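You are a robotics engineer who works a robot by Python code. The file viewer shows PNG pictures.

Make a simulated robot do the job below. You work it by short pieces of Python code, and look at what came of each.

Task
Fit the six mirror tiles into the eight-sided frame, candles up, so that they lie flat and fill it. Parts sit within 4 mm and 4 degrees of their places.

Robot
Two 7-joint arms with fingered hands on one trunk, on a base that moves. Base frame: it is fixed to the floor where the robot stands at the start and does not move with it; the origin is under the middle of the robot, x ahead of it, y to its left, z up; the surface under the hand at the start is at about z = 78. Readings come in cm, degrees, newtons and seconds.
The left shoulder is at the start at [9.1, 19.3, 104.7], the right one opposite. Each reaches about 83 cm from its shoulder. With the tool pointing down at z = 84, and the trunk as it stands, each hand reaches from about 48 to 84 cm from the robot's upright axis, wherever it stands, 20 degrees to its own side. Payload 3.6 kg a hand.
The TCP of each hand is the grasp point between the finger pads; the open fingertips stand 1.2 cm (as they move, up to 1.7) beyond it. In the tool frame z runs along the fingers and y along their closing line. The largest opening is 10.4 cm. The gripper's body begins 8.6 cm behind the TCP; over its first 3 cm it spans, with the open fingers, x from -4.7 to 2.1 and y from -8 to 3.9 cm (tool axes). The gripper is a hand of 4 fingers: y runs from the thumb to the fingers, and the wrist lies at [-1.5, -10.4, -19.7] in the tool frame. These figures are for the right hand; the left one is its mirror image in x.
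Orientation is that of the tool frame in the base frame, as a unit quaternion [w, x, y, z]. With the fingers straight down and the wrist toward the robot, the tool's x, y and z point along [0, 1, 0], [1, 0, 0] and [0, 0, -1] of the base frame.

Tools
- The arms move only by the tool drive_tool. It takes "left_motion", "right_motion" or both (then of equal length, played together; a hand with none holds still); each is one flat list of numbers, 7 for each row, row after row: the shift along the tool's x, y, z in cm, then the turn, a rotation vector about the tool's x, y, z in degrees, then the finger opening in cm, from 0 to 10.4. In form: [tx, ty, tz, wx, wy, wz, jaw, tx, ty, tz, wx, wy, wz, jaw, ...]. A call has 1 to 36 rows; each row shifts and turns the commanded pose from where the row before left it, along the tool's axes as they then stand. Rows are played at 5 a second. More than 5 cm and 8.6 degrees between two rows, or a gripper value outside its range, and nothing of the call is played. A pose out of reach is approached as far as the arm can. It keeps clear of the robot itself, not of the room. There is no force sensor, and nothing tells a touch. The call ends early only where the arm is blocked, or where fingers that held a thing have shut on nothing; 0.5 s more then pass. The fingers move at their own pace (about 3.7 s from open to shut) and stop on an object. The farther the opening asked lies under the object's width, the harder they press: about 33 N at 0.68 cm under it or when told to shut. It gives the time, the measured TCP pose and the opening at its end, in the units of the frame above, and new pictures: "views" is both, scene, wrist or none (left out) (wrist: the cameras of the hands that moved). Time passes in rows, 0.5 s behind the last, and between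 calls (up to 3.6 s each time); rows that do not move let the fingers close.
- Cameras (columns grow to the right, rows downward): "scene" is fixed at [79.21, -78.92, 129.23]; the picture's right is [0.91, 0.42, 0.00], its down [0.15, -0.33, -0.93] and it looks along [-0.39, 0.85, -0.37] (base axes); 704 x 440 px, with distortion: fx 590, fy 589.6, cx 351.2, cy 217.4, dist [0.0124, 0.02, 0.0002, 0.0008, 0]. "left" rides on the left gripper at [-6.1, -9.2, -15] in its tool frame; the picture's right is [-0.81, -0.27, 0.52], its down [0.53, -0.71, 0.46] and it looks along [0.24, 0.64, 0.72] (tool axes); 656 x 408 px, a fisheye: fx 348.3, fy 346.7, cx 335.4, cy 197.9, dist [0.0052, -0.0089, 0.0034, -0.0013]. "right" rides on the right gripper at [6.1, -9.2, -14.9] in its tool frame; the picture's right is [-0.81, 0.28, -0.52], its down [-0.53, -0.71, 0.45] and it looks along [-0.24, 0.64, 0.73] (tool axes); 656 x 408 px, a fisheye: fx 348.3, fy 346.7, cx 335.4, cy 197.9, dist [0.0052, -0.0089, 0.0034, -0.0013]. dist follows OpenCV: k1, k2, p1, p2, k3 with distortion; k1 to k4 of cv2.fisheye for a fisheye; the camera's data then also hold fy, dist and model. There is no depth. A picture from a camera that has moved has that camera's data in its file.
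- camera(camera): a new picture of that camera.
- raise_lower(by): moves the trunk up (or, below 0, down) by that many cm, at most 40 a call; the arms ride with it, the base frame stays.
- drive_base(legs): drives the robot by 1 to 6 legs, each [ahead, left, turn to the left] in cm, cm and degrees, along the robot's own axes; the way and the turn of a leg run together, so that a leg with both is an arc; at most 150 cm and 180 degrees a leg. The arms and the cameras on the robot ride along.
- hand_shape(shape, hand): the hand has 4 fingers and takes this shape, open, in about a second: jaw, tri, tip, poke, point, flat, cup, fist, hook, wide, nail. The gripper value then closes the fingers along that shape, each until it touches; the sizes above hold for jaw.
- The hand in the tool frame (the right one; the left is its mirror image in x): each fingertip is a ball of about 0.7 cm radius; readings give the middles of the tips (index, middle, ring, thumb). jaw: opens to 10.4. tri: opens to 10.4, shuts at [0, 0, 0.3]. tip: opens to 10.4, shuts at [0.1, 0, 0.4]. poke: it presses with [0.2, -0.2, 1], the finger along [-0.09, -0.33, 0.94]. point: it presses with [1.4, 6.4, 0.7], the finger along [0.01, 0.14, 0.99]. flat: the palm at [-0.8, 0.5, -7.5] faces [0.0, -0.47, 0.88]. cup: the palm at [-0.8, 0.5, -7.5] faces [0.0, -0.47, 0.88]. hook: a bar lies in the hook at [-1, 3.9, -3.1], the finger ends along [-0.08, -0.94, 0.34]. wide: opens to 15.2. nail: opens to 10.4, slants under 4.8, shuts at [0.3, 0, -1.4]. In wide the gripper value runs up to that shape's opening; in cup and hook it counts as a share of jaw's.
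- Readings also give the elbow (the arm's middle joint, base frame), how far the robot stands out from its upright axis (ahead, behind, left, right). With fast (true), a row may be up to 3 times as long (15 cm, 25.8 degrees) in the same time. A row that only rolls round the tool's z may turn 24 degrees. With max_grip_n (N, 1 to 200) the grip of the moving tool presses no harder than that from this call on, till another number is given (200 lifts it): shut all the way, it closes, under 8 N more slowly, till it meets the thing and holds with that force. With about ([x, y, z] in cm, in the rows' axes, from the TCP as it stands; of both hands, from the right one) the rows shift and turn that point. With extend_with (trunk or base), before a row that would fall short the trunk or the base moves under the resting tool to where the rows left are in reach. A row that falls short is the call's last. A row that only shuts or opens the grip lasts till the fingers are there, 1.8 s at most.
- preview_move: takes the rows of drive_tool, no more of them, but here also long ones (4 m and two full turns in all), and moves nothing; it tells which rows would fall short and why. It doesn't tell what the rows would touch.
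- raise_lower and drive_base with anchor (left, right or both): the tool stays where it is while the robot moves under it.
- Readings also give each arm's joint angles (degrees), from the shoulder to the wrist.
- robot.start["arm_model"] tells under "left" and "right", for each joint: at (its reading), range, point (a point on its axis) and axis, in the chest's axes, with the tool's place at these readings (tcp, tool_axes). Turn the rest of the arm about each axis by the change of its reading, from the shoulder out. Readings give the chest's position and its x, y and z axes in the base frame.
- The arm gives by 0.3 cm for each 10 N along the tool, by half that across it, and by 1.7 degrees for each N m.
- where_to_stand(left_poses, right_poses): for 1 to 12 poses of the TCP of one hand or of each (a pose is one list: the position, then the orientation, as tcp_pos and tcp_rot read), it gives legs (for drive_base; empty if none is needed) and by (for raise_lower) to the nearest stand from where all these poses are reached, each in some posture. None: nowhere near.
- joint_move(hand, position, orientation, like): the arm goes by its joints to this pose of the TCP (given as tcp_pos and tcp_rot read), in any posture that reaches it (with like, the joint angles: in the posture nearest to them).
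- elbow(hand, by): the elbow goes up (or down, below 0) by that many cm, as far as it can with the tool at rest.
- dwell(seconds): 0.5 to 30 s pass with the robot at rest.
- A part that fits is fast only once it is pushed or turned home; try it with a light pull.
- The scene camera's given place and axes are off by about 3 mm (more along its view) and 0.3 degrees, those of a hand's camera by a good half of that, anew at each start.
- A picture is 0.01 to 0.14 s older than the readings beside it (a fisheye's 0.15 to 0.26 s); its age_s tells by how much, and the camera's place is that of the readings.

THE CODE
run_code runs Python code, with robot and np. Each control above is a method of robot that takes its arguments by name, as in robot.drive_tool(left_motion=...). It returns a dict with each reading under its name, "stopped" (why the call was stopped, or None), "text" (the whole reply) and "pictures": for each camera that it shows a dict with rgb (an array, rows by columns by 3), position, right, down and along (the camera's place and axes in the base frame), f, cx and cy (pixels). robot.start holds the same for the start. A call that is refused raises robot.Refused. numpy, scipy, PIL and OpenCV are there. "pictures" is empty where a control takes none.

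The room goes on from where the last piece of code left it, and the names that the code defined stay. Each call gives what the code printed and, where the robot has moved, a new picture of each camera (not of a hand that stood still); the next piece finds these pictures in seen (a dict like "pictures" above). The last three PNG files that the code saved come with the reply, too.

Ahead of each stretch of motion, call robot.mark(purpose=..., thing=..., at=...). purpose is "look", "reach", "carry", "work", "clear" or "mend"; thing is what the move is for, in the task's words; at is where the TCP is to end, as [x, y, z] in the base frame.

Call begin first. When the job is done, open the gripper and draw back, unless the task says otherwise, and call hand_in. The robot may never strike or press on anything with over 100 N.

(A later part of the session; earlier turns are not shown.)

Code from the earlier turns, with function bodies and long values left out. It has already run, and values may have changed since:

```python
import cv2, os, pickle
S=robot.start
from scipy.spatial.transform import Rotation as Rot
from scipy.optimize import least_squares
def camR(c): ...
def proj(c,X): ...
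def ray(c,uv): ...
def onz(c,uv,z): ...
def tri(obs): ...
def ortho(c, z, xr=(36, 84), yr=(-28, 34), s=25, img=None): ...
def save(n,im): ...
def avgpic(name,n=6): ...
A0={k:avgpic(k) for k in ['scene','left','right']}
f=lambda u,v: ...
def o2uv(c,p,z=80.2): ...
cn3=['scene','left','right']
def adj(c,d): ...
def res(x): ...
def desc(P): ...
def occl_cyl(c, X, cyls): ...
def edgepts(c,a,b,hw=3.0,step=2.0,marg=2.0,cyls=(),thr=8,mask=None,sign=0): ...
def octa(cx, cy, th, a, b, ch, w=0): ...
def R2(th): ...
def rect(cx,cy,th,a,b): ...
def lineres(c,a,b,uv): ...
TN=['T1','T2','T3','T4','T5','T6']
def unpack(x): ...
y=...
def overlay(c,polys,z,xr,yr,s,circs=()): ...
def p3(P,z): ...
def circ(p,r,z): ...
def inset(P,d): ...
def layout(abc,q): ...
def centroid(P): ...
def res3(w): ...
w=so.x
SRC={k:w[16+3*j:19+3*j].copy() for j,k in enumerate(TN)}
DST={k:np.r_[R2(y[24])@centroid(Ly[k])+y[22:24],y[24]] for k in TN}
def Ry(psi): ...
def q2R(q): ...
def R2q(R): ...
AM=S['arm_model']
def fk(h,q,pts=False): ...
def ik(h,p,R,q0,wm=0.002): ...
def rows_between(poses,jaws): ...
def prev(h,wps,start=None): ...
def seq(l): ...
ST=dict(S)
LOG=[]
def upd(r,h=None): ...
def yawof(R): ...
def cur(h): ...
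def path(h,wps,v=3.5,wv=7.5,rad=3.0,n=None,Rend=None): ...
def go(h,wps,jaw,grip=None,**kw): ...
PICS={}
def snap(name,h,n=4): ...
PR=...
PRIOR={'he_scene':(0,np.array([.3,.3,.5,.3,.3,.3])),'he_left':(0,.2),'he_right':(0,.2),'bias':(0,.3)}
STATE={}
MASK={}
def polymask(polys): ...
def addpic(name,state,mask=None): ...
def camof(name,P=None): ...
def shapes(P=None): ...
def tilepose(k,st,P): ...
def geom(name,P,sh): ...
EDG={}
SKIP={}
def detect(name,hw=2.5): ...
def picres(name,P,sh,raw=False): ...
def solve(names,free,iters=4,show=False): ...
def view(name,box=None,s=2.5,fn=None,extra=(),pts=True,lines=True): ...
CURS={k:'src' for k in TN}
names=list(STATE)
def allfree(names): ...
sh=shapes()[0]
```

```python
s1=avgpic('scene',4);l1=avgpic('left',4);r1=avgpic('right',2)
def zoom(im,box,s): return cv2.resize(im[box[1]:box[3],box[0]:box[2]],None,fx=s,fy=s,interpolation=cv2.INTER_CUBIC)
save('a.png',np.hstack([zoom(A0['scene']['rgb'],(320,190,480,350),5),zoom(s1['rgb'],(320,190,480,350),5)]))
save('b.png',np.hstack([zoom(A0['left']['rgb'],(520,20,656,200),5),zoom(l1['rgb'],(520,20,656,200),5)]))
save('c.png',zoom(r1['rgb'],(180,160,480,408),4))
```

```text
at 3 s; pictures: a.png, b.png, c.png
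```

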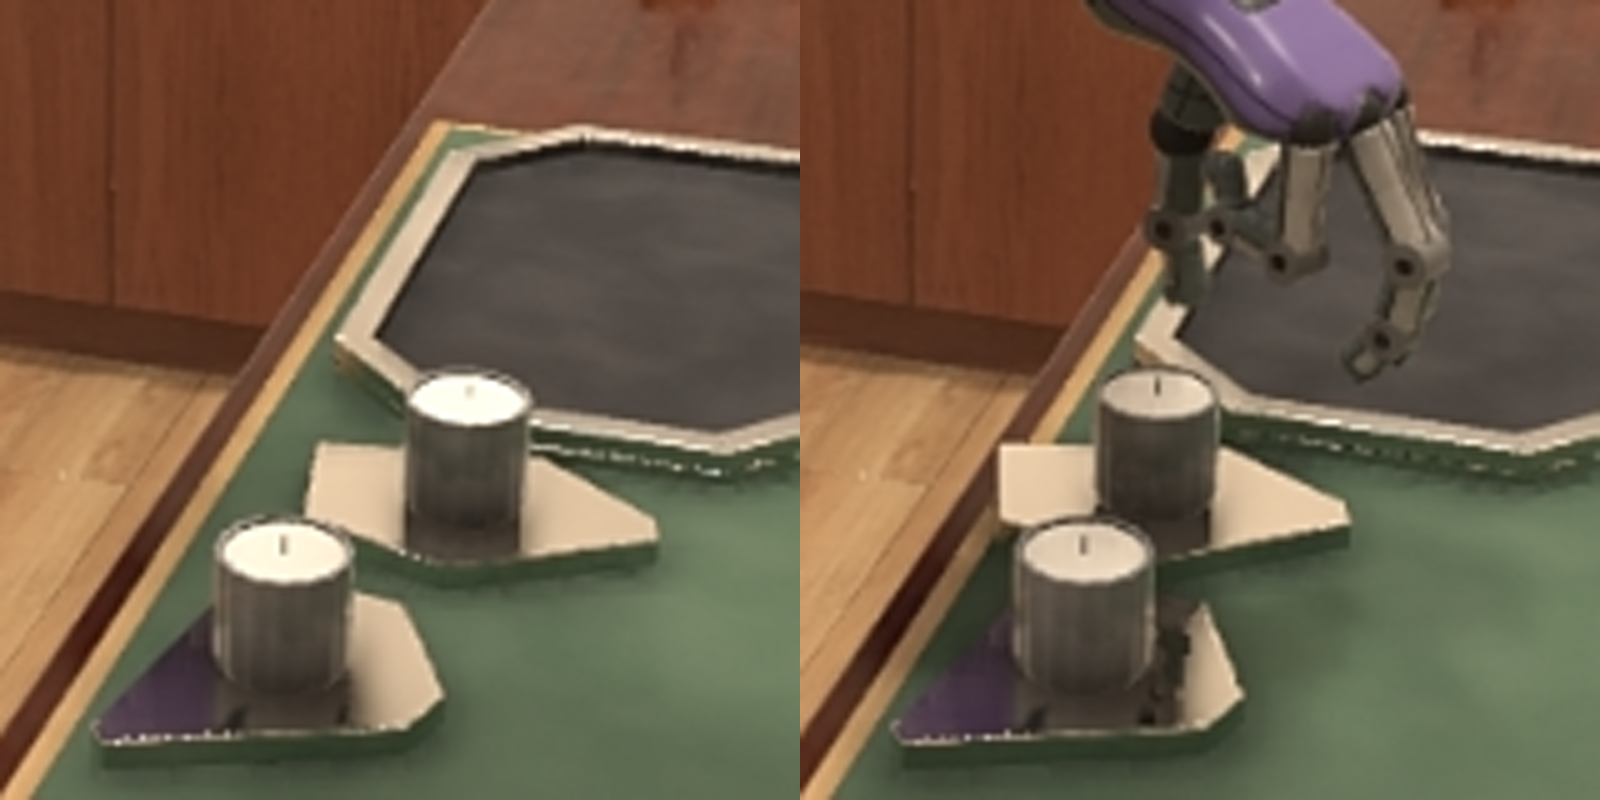

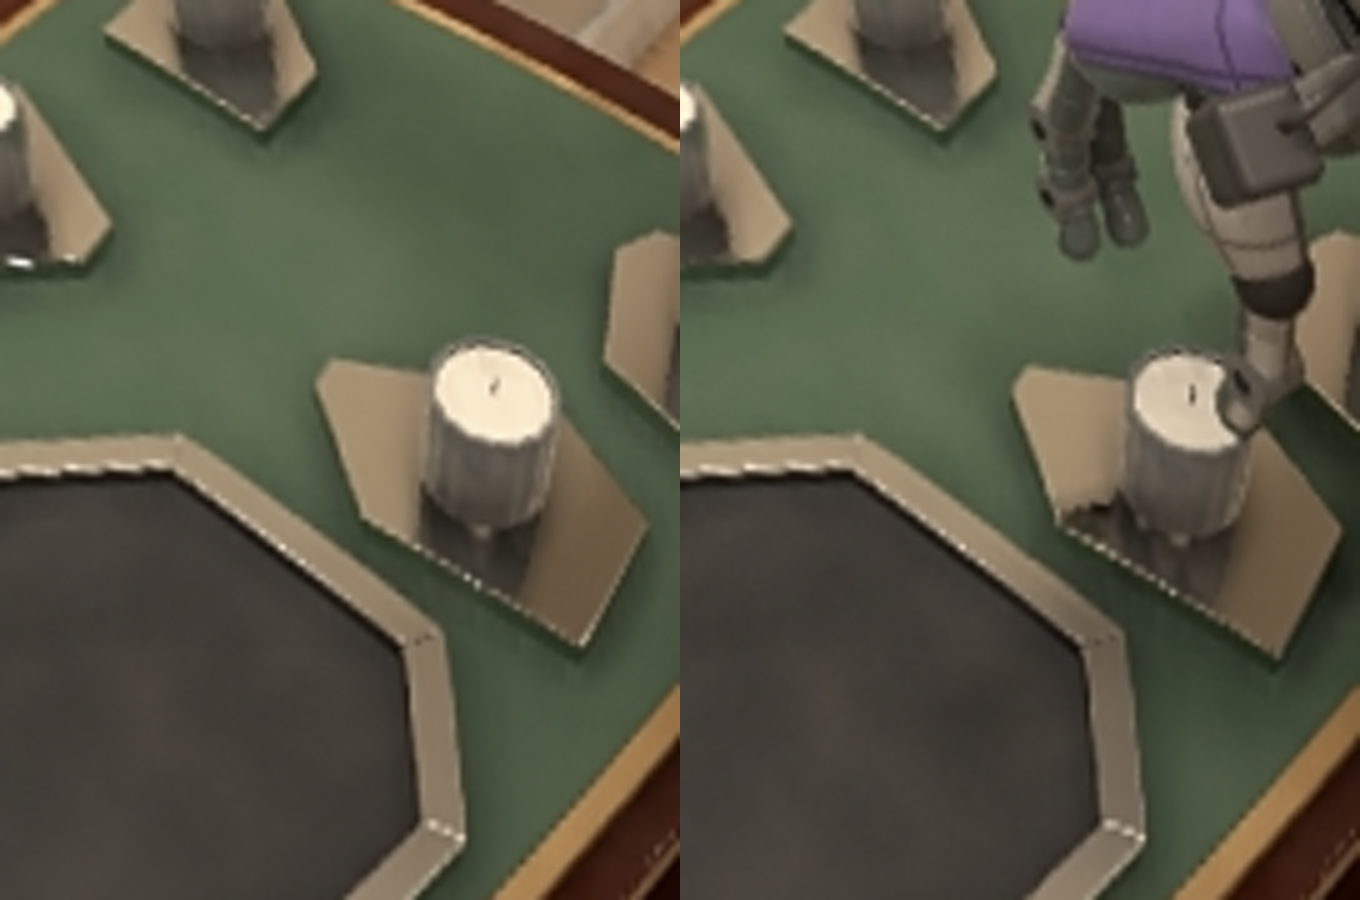

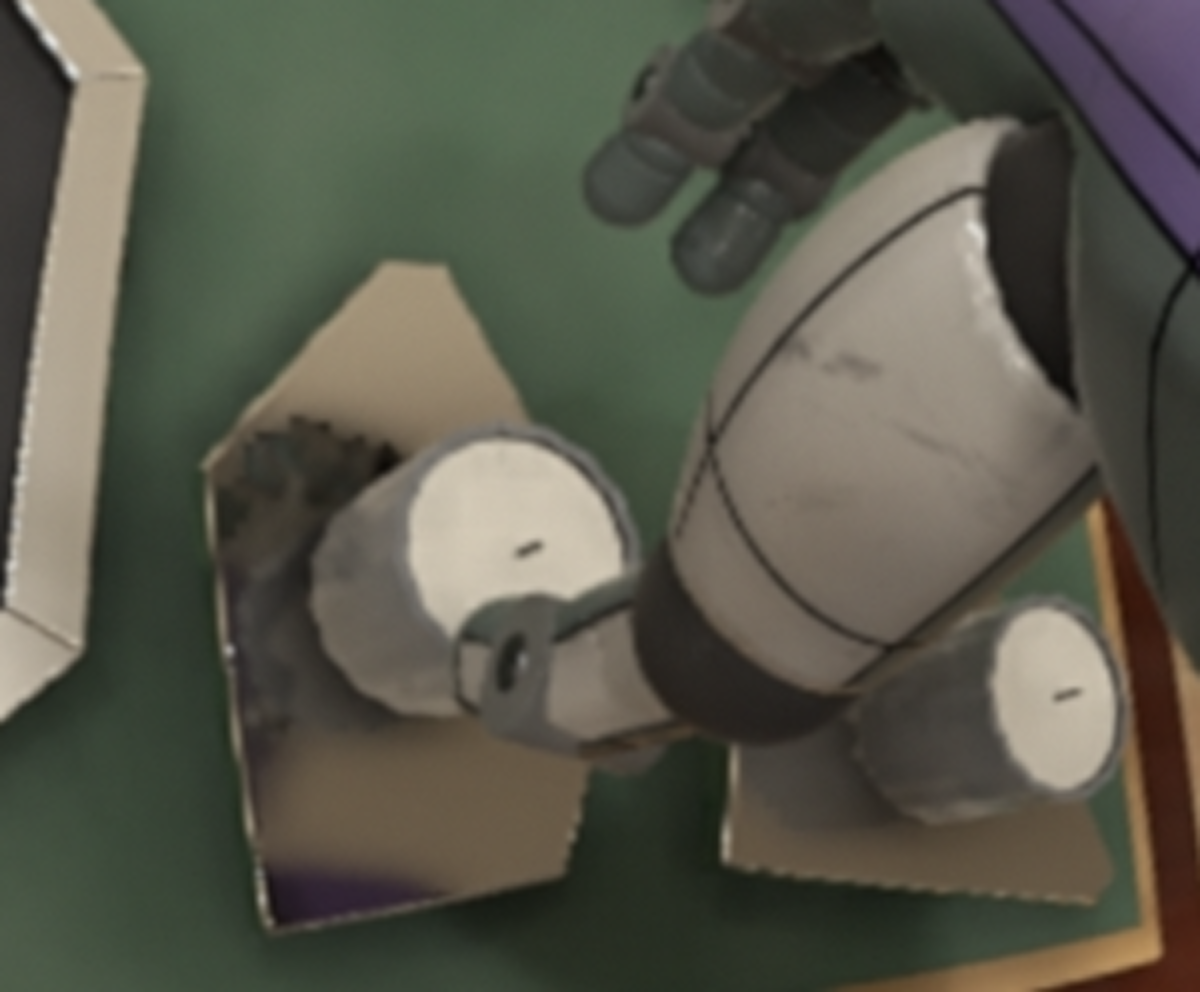

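```python
print(s1['age_s'],l1['age_s'],r1['age_s'])
upd(robot.dwell(seconds=1.0),'right')
s2=snap('s5b','scene');l2=snap('l5b','left');r2=snap('h5b','right')
save('a.png',np.hstack([zoom(s1['rgb'],(320,190,480,350),5),zoom(s2['rgb'],(320,190,480,350),5)]))
save('b.png',np.hstack([zoom(l1['rgb'],(520,20,656,200),5),zoom(l2['rgb'],(520,20,656,200),5)]))
save('c.png',zoom(r2['rgb'],(180,160,480,408),4))
```

```text
0.037 0.239 0.221
right [50.79, 6.45, 87.47] yaw -14.70 tilt [-0.11 -0.23] w 6.13 [[0.77, 3.81, 0.36], [-0.86, 3.8, 0.43], [-2.41, -0.67, -5.5], [0.03, -3.89, 0.31]] [136.7, 8.4, -96.6, 104.3, -115.1, 95.7, -70.2] chest [7.57, 0.04, 105.86] t 4.2
at 4 s; pictures: scene, a.png, b.png, c.png
```

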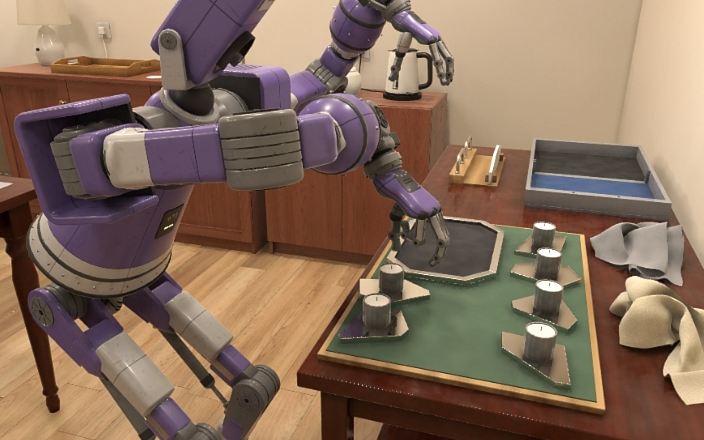

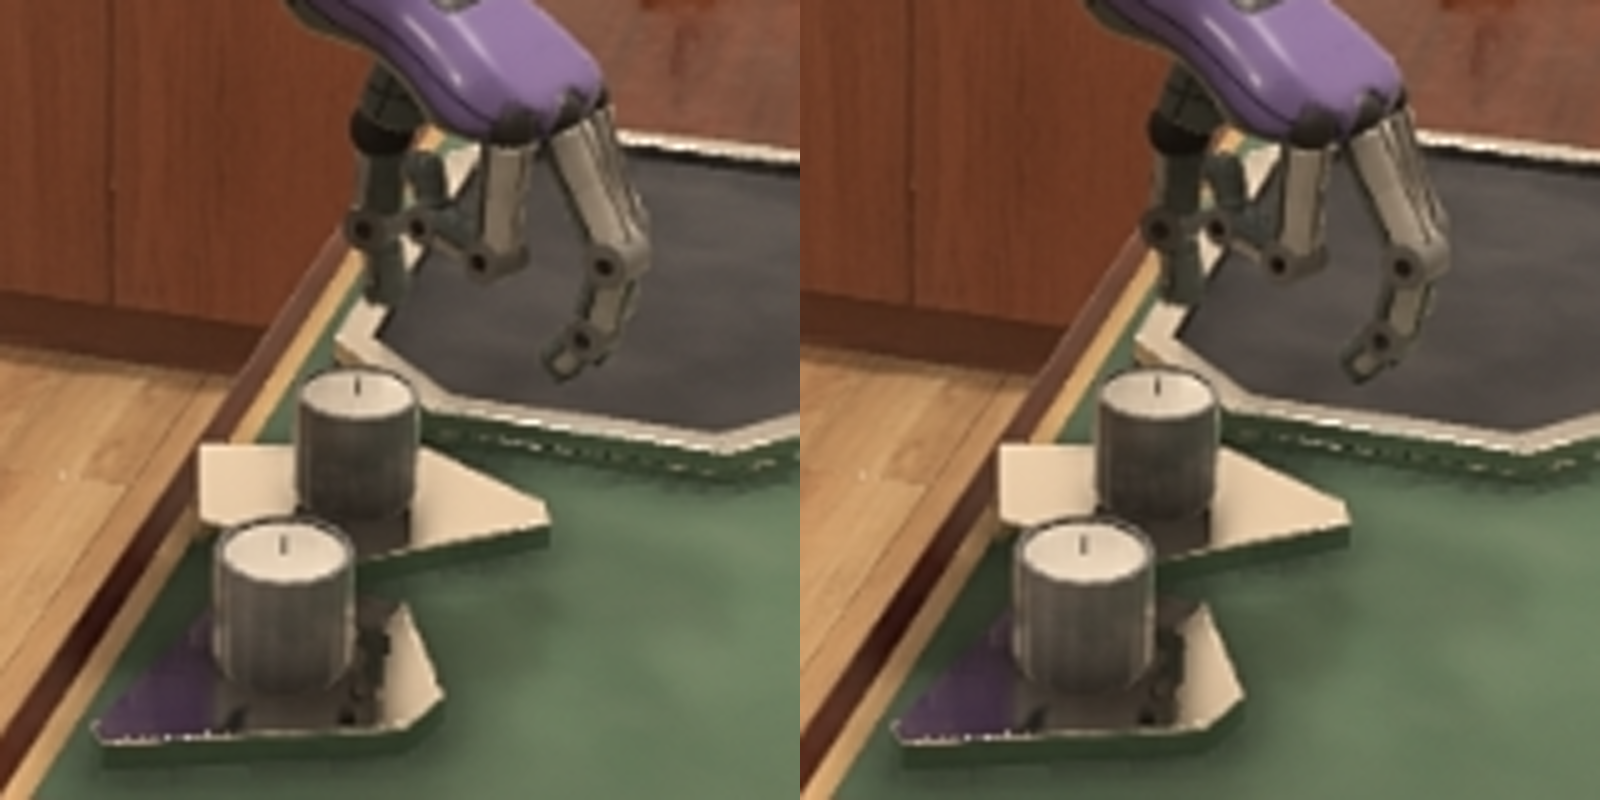

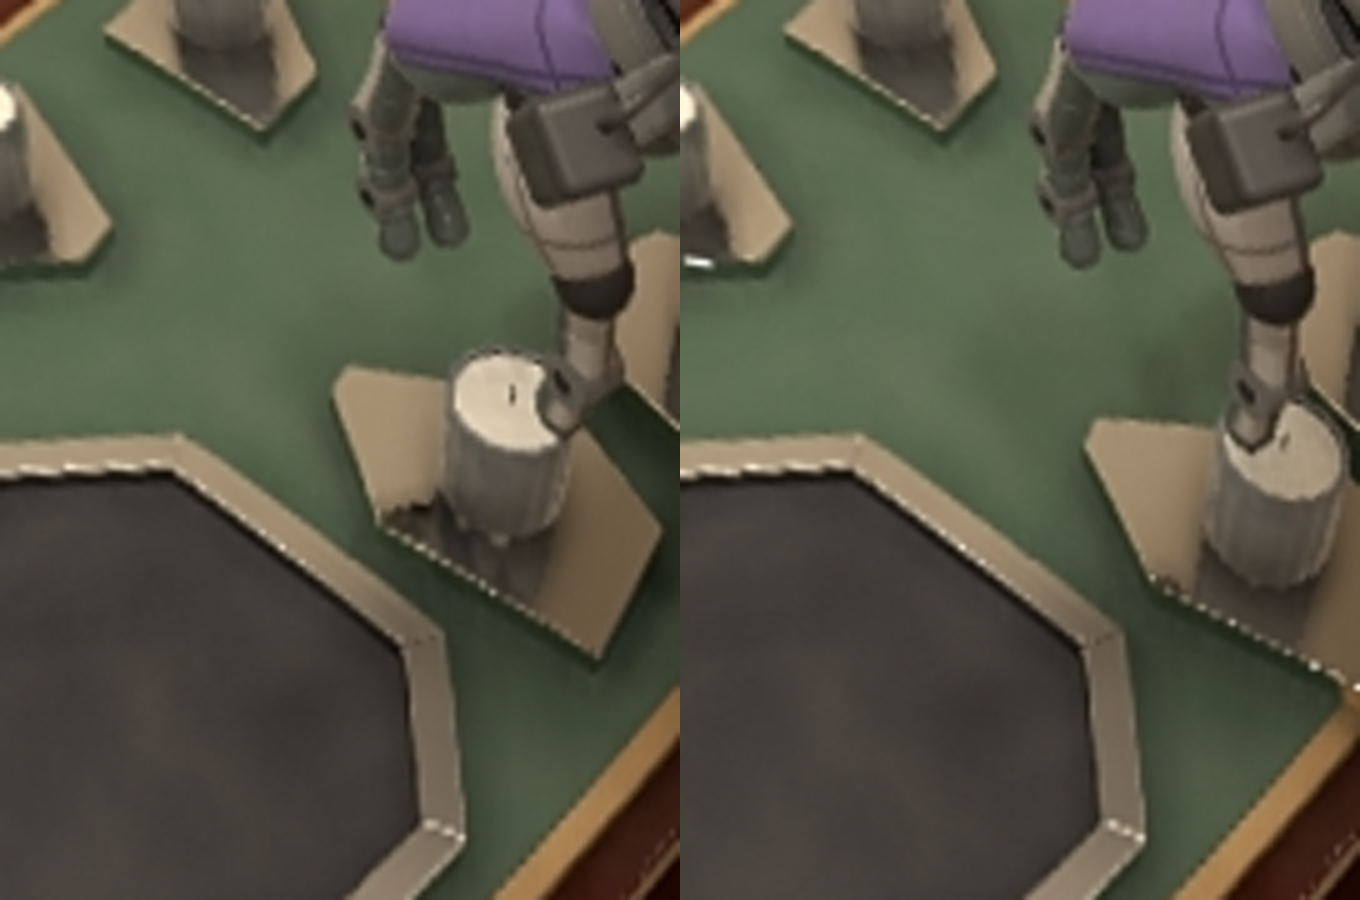

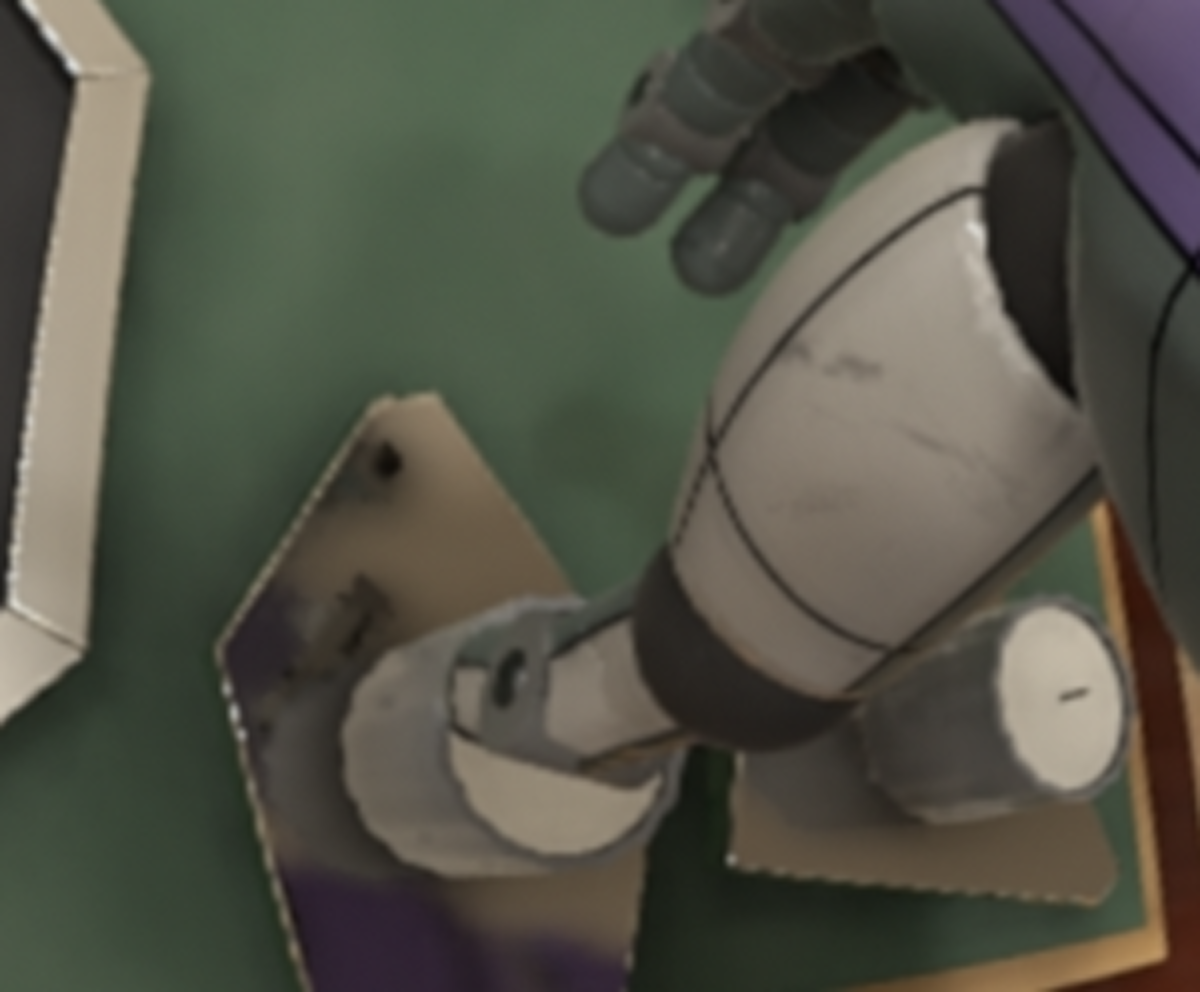

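```python
def detect(name,hw=2.5):
    c=camof(name);g,cd=geom(name,PR,shapes()[0]);E=[];ci=dict(c,right=[1,0,0],down=[0,1,0],along=[0,0,1])
    m0=np.zeros((440,704),bool) if MASK[name] is None else MASK[name]
    def hull(X,d=2):
        m=polymask([cv2.convexHull(proj(c,X).astype(np.int32))[:,0]]);return cv2.dilate(m.astype(np.uint8),np.ones((2*d+1,2*d+1)))>0
    cm={k:hull(np.r_[circ(t,2.15,t[2]+.3),circ(t,2.15,t[2]-3.95)]) for k,(t,R) in cd.items()}
    tm={k:hull(np.r_[g[k],g[k]-[0,0,.9]],3) for k,st in STATE[name].items() if st not in('src','dst')}
    for k,X in g.items():
        m=m0.copy()
        for kk in cm: m|=cm[kk]
        for kk in tm:
            if kk!=k: m|=tm[kk]
        for i in range(len(X)):
            if (k,i) in SKIP.get(name,()) or k in SKIP.get(name,()): continue
            a,b=X[i],X[(i+1)%len(X)];e=b-a;facing=np.dot([-e[1],e[0]],c['position'][:2]-a[:2])>0
            if k=='MO' and facing: continue
            cy=[(cd[k][0][0],cd[k][0][1],cd[k][0][2]-8.2,cd[k][0][2]-4,2.3)] if k in cd else []
            uv=edgepts(c,a,b,hw=hw,cyls=cy,sign=-1 if k=='FI' else 1,thr=6,mask=m,step=2.5 if k!='MO' else 6,marg=3)
            if len(uv)>1: E.append((k,i,uv,ray(ci,uv)))
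    for k,(t,R) in cd.items():
        if 'c'+k in SKIP.get(name,()): continue
        m=m0.copy()
        for kk in cm:
            if kk!=k and kk in tm: m|=cm[kk]|tm[kk]
        X=(circ([0,0],PR['rc'][0]*1.008,0)@R.T+t)[::2];o=[]
        for i in range(24):
            a,b=X[i],X[(i+1)%24];dv=(c['position']-t)[:2];dv/=np.linalg.norm(dv)
            if ((a+b)/2-t)[:2]@dv>0.2*1.9: continue
            f=0.6/np.linalg.norm(proj(c,a)-proj(c,b))
            uv=edgepts(c,(a+b)/2-(b-a)*f,(a+b)/2+(b-a)*f,hw=hw,marg=0,sign=1,thr=10,mask=m)
            if len(uv): o.append(uv.mean(0))
        if len(o)>3: E.append((k,-1,np.array(o),ray(ci,np.array(o))))
    EDG[name]=E
del STATE['h5']
PR['f_T5a']=np.r_[PR['srcT5'][:2],PR['z'][0],PR['srcT5'][2],0,0];PRIOR['f_T5a']=(PR['f_T5a'].copy(),np.array([5,5,5,20,.05,.05]))
for cn in cn3: STATE['s_'+cn]['T5']='f_T5a'
mR=polymask([[(320,205),(360,148),(420,108),(656,140),(656,408),(520,408),(455,290),(385,355),(305,360),(286,325),(335,300),(350,240)]])
addpic('h5b',CURS,mR);addpic('s5b',CURS,polymask([[(380,150),(455,150),(455,270),(380,262)]]));addpic('l5b',CURS,polymask([[(585,0),(656,0),(656,100),(632,113),(622,80),(585,78)]]))
c=camof('h5b');pp=onz(c,[(180+(u+.5)/4-.5,160+(v+.5)/4-.5) for u,v in [(372,398),(438,392),(214,648)]],PR['z'][0])[:,:2]
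sh=shapes()[0];PR['srcT5']=least_squares(lambda p:(sh['T5'][[0,1,5]]@R2(p[2]).T+p[:2]-pp).ravel(),PR['srcT5']).x;print(PR['srcT5'])
PR['z'][3]=84.15
names=list(STATE)
for hw in (4,2.5,2):
    for n in names: detect(n,hw if n=='h5b' else 2)
    solve(names,allfree(names),3,show=hw==2)
view('h5b');view('s5b',(310,190,620,420),5)
```

```text
[ 47.27   5.09 -66.81]
he_scene [-0.07  0.04 -0.07  0.23  0.33  0.26] +- [0.19 0.14 0.23 0.02 0.09 0.04]
he_left [ 0.03  0.26  0.3   0.12 -0.05  0.04] +- [0.14 0.14 0.13 0.08 0.07 0.09]
he_right [ 0.08 -0.18 -0.33  0.08  0.18 -0.01] +- [0.13 0.12 0.12 0.08 0.07 0.08]
z [80.32 80.74 79.17 84.21 80.9 ] +- [0.15 0.15 0.15 0.15 1.83]
fr [50.93 27.12  7.35 13.53  8.86  4.03  1.29] +- [0.12 0.13 0.11 0.03 0.02 0.01 0.01]
mat [59.38 16.18  7.41 29.33 19.4 ] +- [0.12 0.12 0.1  0.06 0.04]
q [ 0.23  0.47  0.64  0.79  0.57  0.15 -0.4   6.51 -3.08  1.45  0.11 -3.08 -0.24 -5.32  0.12  0.16] +- [0.   0.   0.01 0.   0.   0.   0.02 0.03 0.02 0.02 0.02 0.02 0.02 0.02 0.01 0.02]
bias [0.16 0.15 0.28] +- [0.03 0.03 0.05]
rc [1.83] +- [0.01]
n_s_scene [-0. -0. -0. -0.  0.  0.] +- [0. 0. 0. 0. 0. 0.]
n_s_left [-0.    0.    0.01  0.01 -0.01  0.01] +- [0.03 0.03 0.03 0.05 0.05 0.05]
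n_s_right [-0.    0.04 -0.02 -0.01  0.03 -0.01] +- [0.04 0.03 0.03 0.05 0.05 0.05]
n_h5b [ 0.01 -0.05  0.01  0.02 -0.01  0.01] +- [0.04 0.03 0.03 0.05 0.05 0.05]
n_s5b [ 0.  0.  0.  0. -0. -0.] +- [0. 0. 0. 0. 0. 0.]
n_l5b [ 0.01  0.01  0.    0.   -0.   -0.  ] +- [0.03 0.03 0.03 0.05 0.05 0.05]
f_T5a [ 50.73   6.39  80.35 -73.18   0.01  -0.02] +- [0.12 0.12 0.15 0.2  0.05 0.05]
srcT1 [ 67.82  35.93 -91.05] +- [0.13 0.14 0.2 ]
srcT2 [ 70.47  23.23 175.23] +- [0.13 0.13 0.24]
srcT3 [72.27 10.31 27.44] +- [0.13 0.13 0.2 ]
srcT4 [ 73.07  -3.65 -32.62] +- [0.13 0.13 0.21]
srcT5 [ 47.21   5.22 -66.88] +- [0.12 0.12 0.19]
srcT6 [49.15 -5.79 -2.6 ] +- [0.12 0.12 0.2 ]
{'s_scene': 0.12, 's_left': 0.1, 's_right': 0.09, 'h5b': 0.12, 's5b': 0.12, 'l5b': 0.09}
at 4 s; pictures: v_h5b.png, v_s5b.png
```

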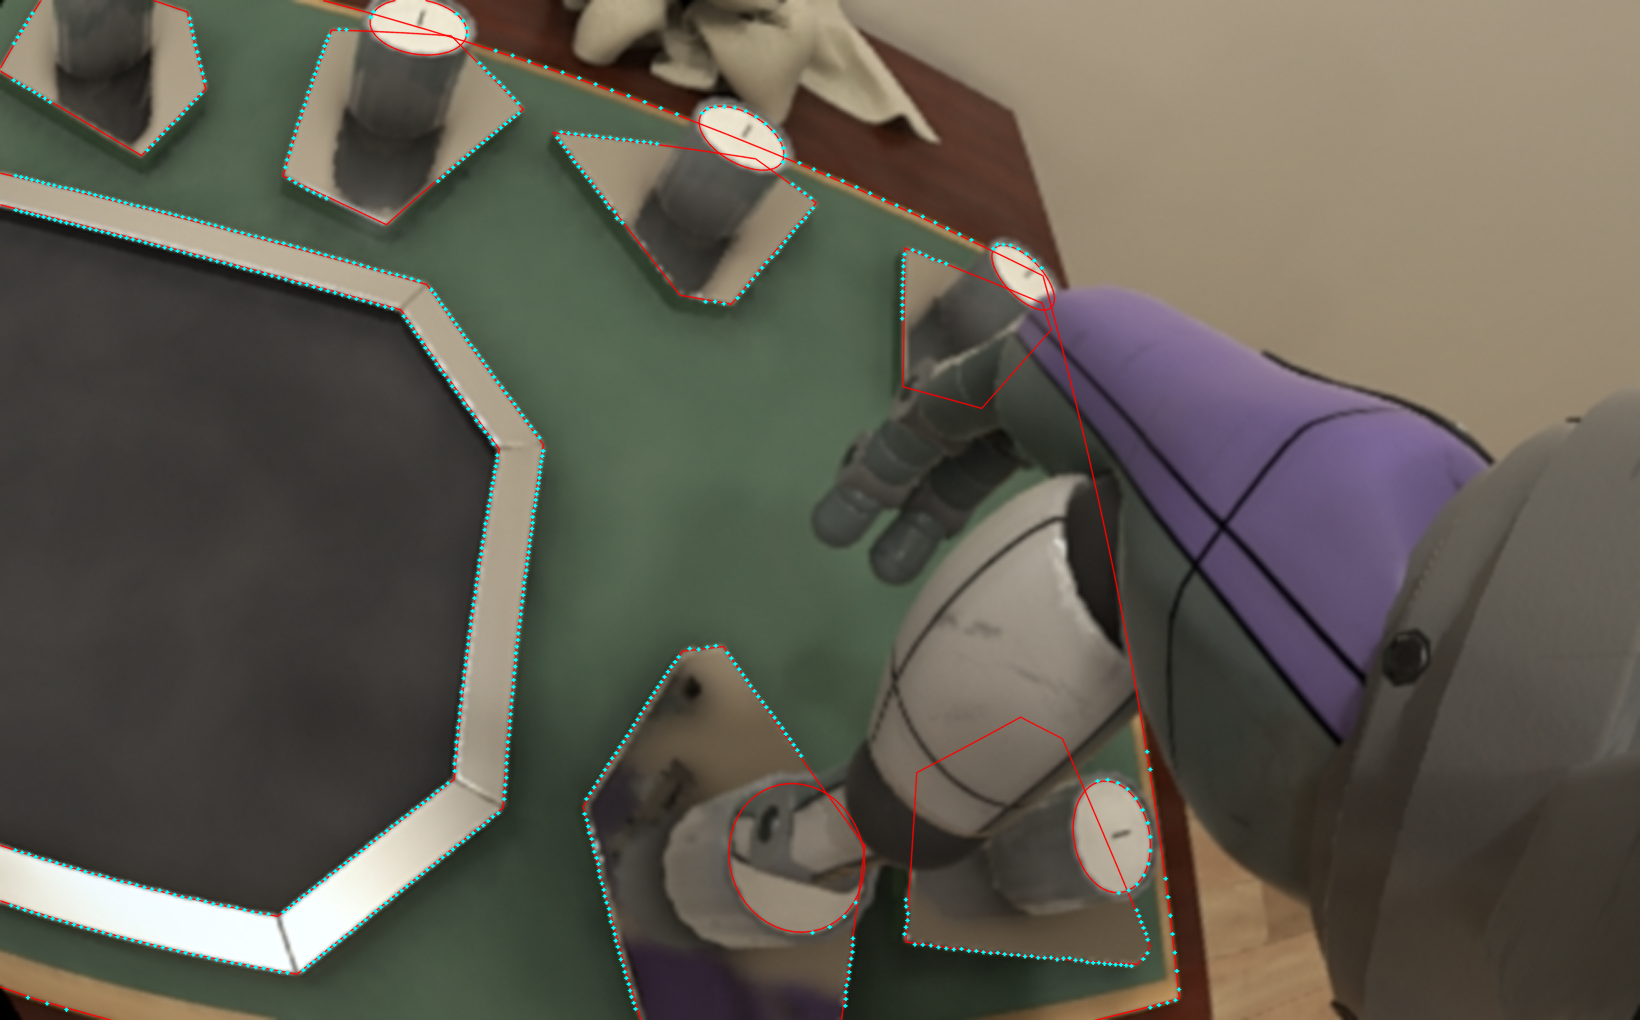

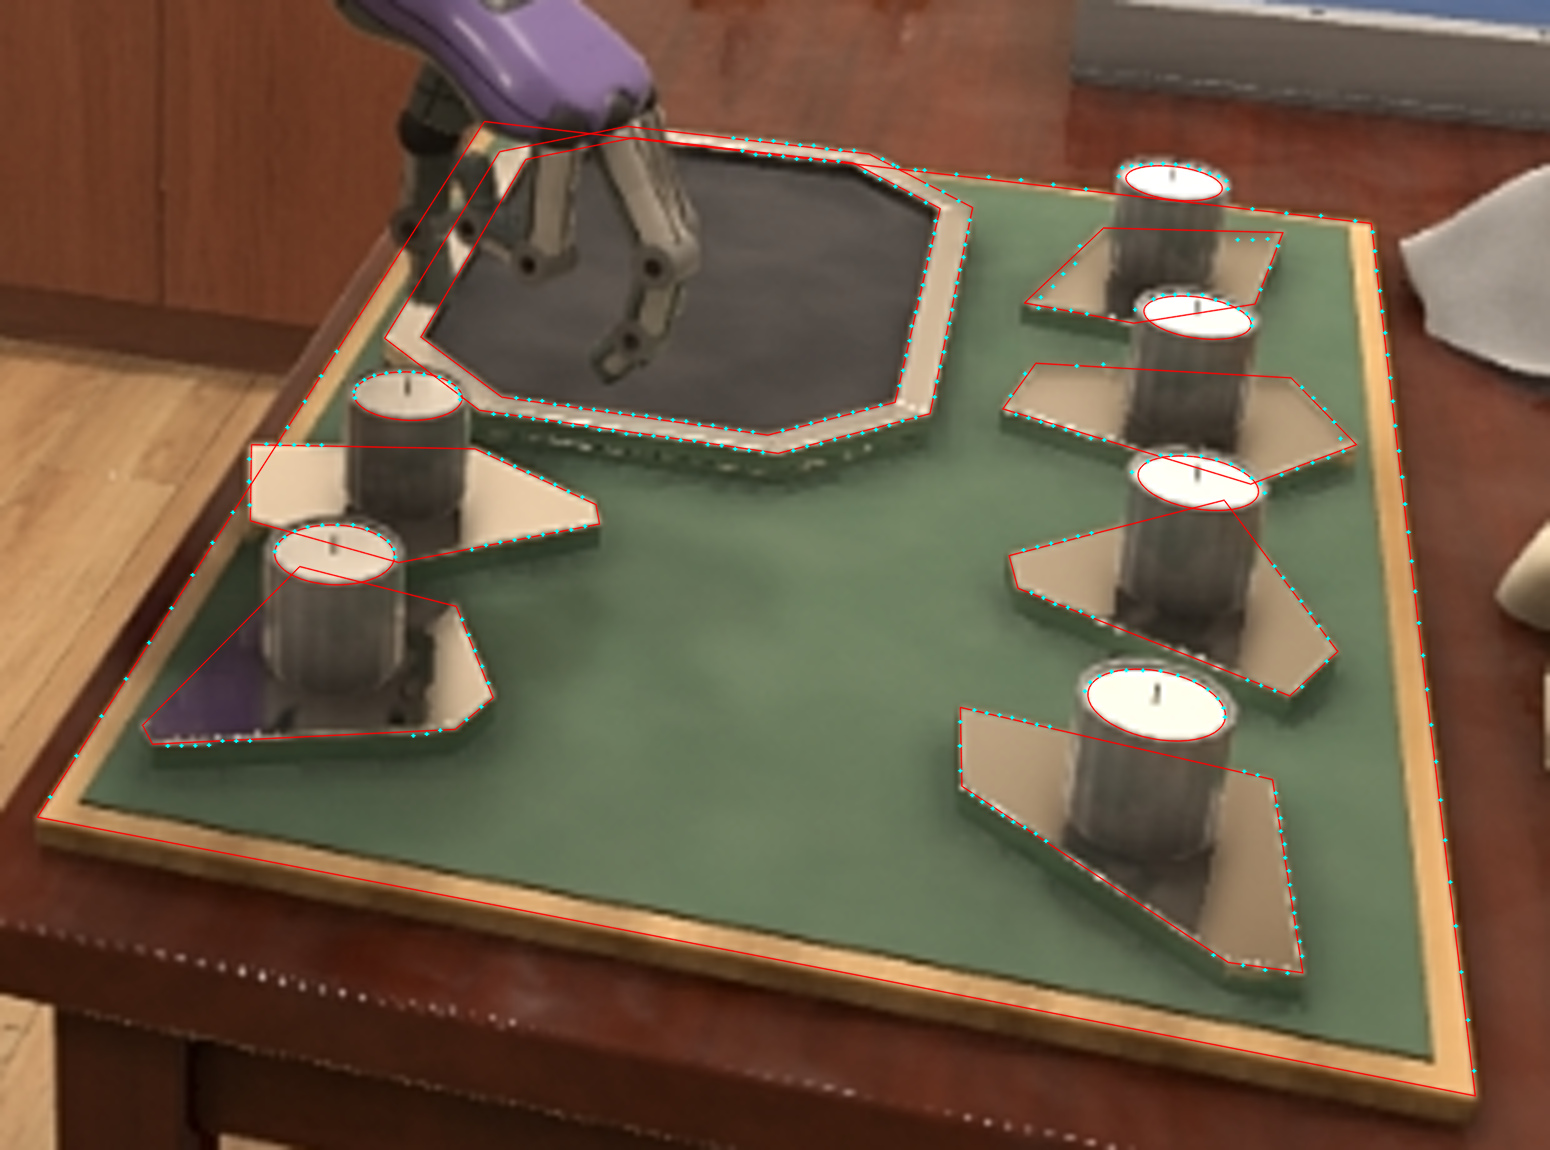

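```python
def go(h,wps,jaw,grip=None,hold=1,**kw):
    ps=path(h,wps,**kw);n=len(ps)-1
    jaws=[jaw]*n if np.isscalar(jaw) else list(np.linspace(jaw[0],jaw[1],n+1)[1:])
    ps+=[ps[-1]]*hold;jaws+=[jaws[-1]]*hold
    a={h+'_motion':rows_between(ps,jaws)}
    t=robot.preview_move(**a)['text']
    if not t.startswith('every row'): print(t);raise RuntimeError('preview')
    if grip: a['max_grip_n']=grip
    r=robot.drive_tool(**a);upd(r,h);return r
p=PR['srcT5']
robot.mark(purpose='reach',thing='candle of the first mirror tile',at=[float(p[0]),float(p[1]),82.9])
go('right',[(p[0],p[1],87.2,-15),(p[0],p[1],82.9,-15)],6.2,v=1.8,rad=1.5)
snap('g5','right')
def tipcircs(name):
    c=camof(name);p,R=PICS[name]['tcp'];o=[]
    for t in np.array(PICS[name]['tips'])[[0,1,3]]:
        X=p+R@t;v=X-c['position'];v/=np.linalg.norm(v);a=np.cross(v,[0,0,1]);a/=np.linalg.norm(a);b=np.cross(v,a)
        th=np.linspace(0,6.283,16,endpoint=False)[:,None];o.append(X+.7*(a*np.cos(th)+b*np.sin(th)))
    return o
addpic('g5',CURS,mR)
for hw in (4,2): detect('g5',hw);solve(list(STATE),allfree(list(STATE)),2,show=hw==2 and ['he_right','z','srcT5','n_g5','fr'])
view('g5',extra=tipcircs('g5'))
```

```text
right [47.28, 5.29, 82.89] yaw -15.11 tilt [ 0.07 -0.09] w 6.13 [[0.77, 3.81, 0.36], [-0.86, 3.8, 0.43], [-2.41, -0.67, -5.5], [0.03, -3.89, 0.31]] [132.9, 9.5, -100.5, 113.3, -119.2, 97.0, -60.7] chest [7.57, 0.04, 105.86] t 6.0
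he_right [ 0.02 -0.17 -0.39  0.    0.14 -0.01] +- [0.12 0.12 0.12 0.07 0.06 0.08]
z [80.15 80.56 78.99 84.05 80.9 ] +- [0.14 0.14 0.14 0.14 1.83]
fr [50.9  27.24  7.39 13.6   8.9   4.06  1.28] +- [0.12 0.12 0.1  0.03 0.02 0.01 0.01]
n_g5 [ 0.03 -0.08 -0.07 -0.1  -0.08 -0.03] +- [0.03 0.03 0.03 0.05 0.04 0.04]
srcT5 [ 47.16   5.24 -67.09] +- [0.11 0.12 0.15]
{'s_scene': 0.12, 's_left': 0.1, 's_right': 0.11, 'h5b': 0.12, 's5b': 0.12, 'l5b': 0.1, 'g5': 0.15}
at 6 s; pictures: scene, right, v_g5.png
```

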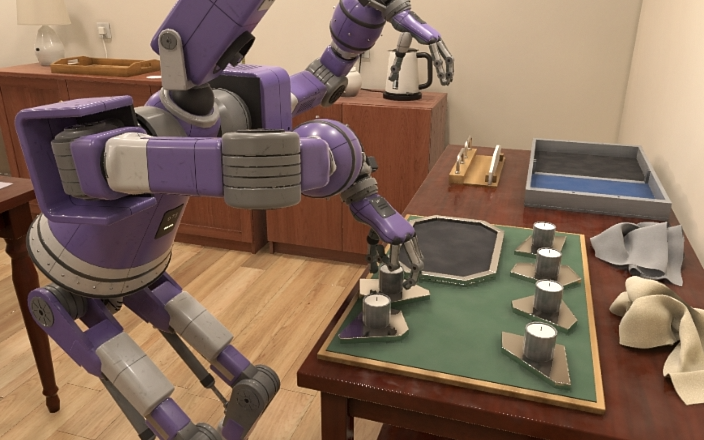

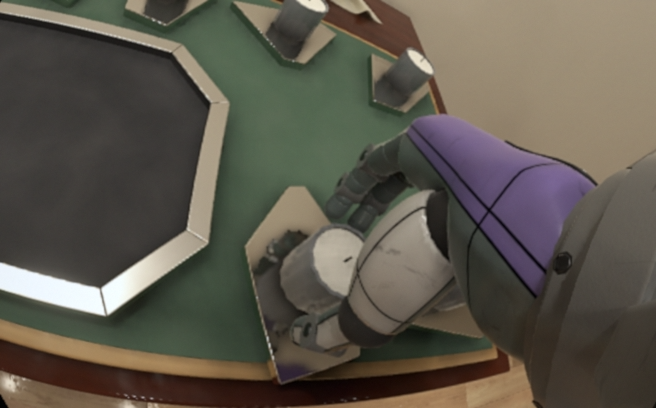

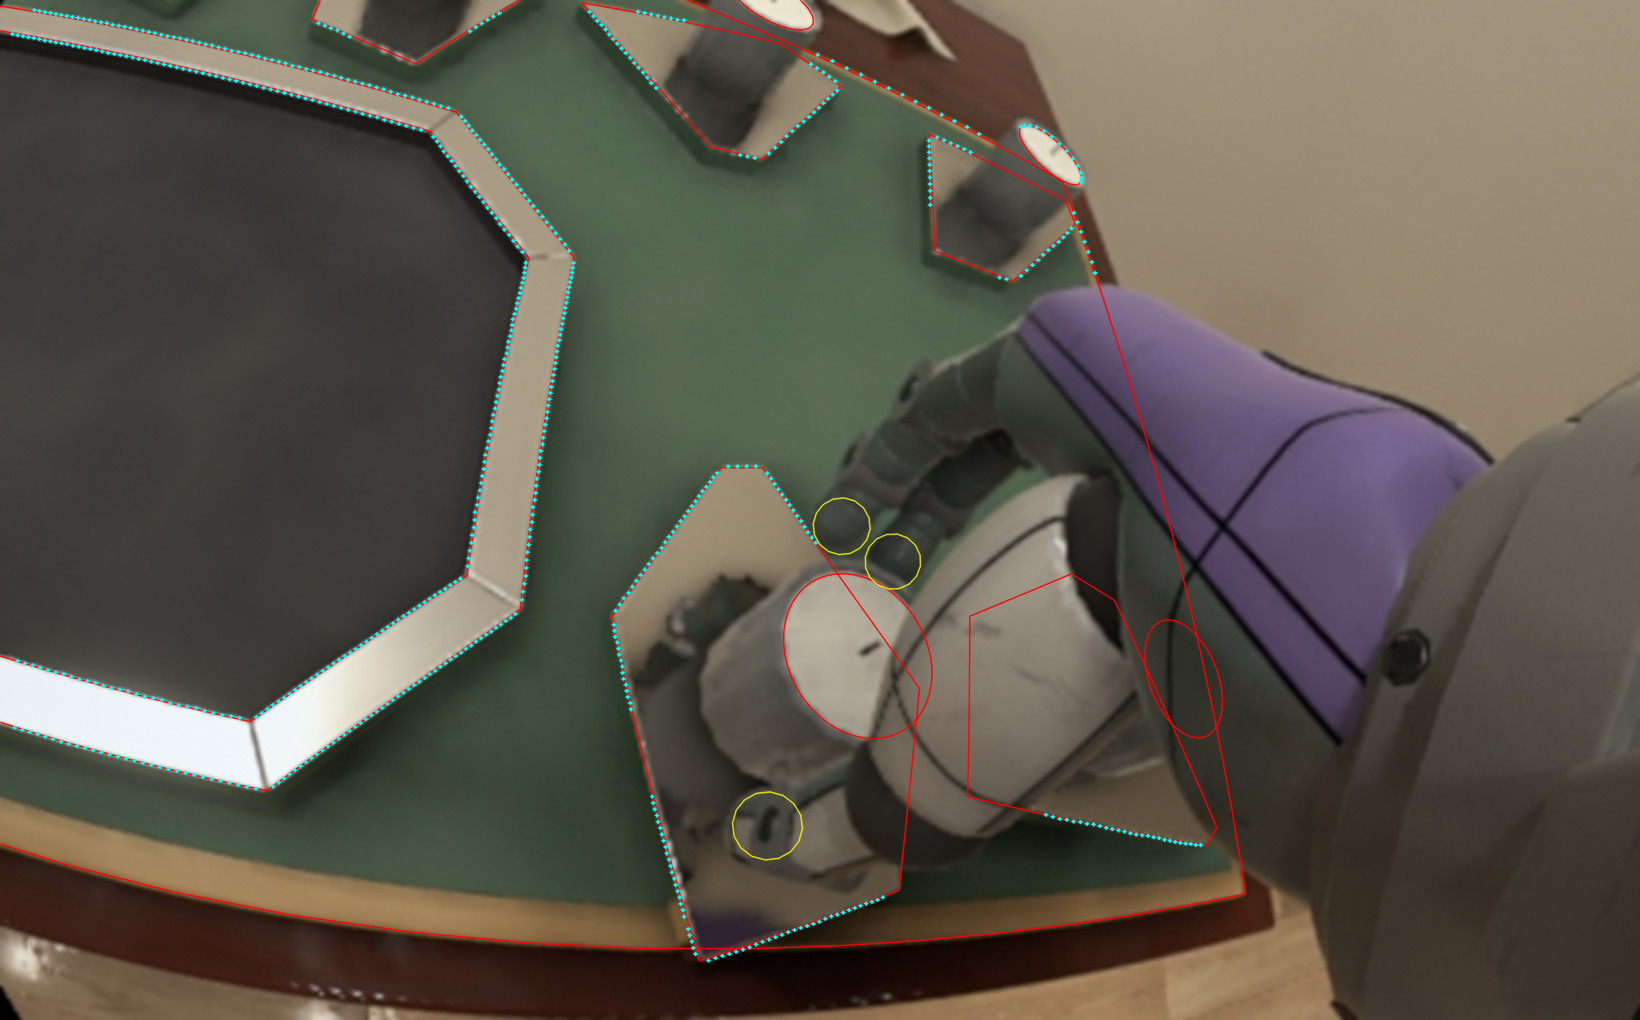

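```python
def grip(h,jaw,n=2,force=None):
    a={h+'_motion':[0,0,0,0,0,0,jaw]*n}
    if force: a['max_grip_n']=force
    r=robot.drive_tool(**a);upd(r,h)
grip('right',2.5,2,18)
snap('c5','right')
mRc=polymask([[(318,225),(335,175),(360,148),(420,108),(656,140),(656,408),(520,408),(455,290),(385,345),(345,348),(296,330),(292,298),(335,290),(350,250)]])
def newfree(key,k,st='src'):
    t,R=tilepose(k,st,PR);PR[key]=T2p(t,R)
def T2p(t,R):
    n=R[:,2];ax=np.cross([0,0,1],n);s=np.linalg.norm(ax);rv=ax/max(s,1e-12)*np.arcsin(s)
    Z=Rot.from_rotvec(-rv).as_matrix()@R
    return np.r_[t,np.degrees(np.arctan2(Z[1,0],Z[0,0])),np.degrees(rv[:2])]
newfree('f_c5','T5');addpic('c5',dict(CURS,T5='f_c5'),mRc)
for hw in (6,4,2): detect('c5',hw);solve(['c5'],['n_c5','f_c5'],3,show=hw==2)
view('c5',(180,130,480,408),4,extra=tipcircs('c5'))
```

```text
right [47.29, 5.29, 82.85] yaw -15.11 tilt [ 0.07 -0.09] w 3.52 [[0.92, 2.42, 0.34], [-0.96, 2.45, 0.41], [-2.48, -0.52, -6.3], [0.05, -2.57, 0.24]] [132.9, 9.4, -100.5, 113.3, -119.3, 97.0, -60.7] chest [7.57, 0.04, 105.86] t 7.7
n_c5 [-0.09 -0.01  0.1   0.04 -0.04  0.08] +- [0.01 0.02 0.01 0.03 0.02 0.02]
f_c5 [ 47.05   5.26  80.21 -67.37   0.51  -0.04] +- [0.01 0.02 0.04 0.19 0.31 0.31]
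{'c5': 0.12}
at 8 s; pictures: scene, right, v_c5.png
```

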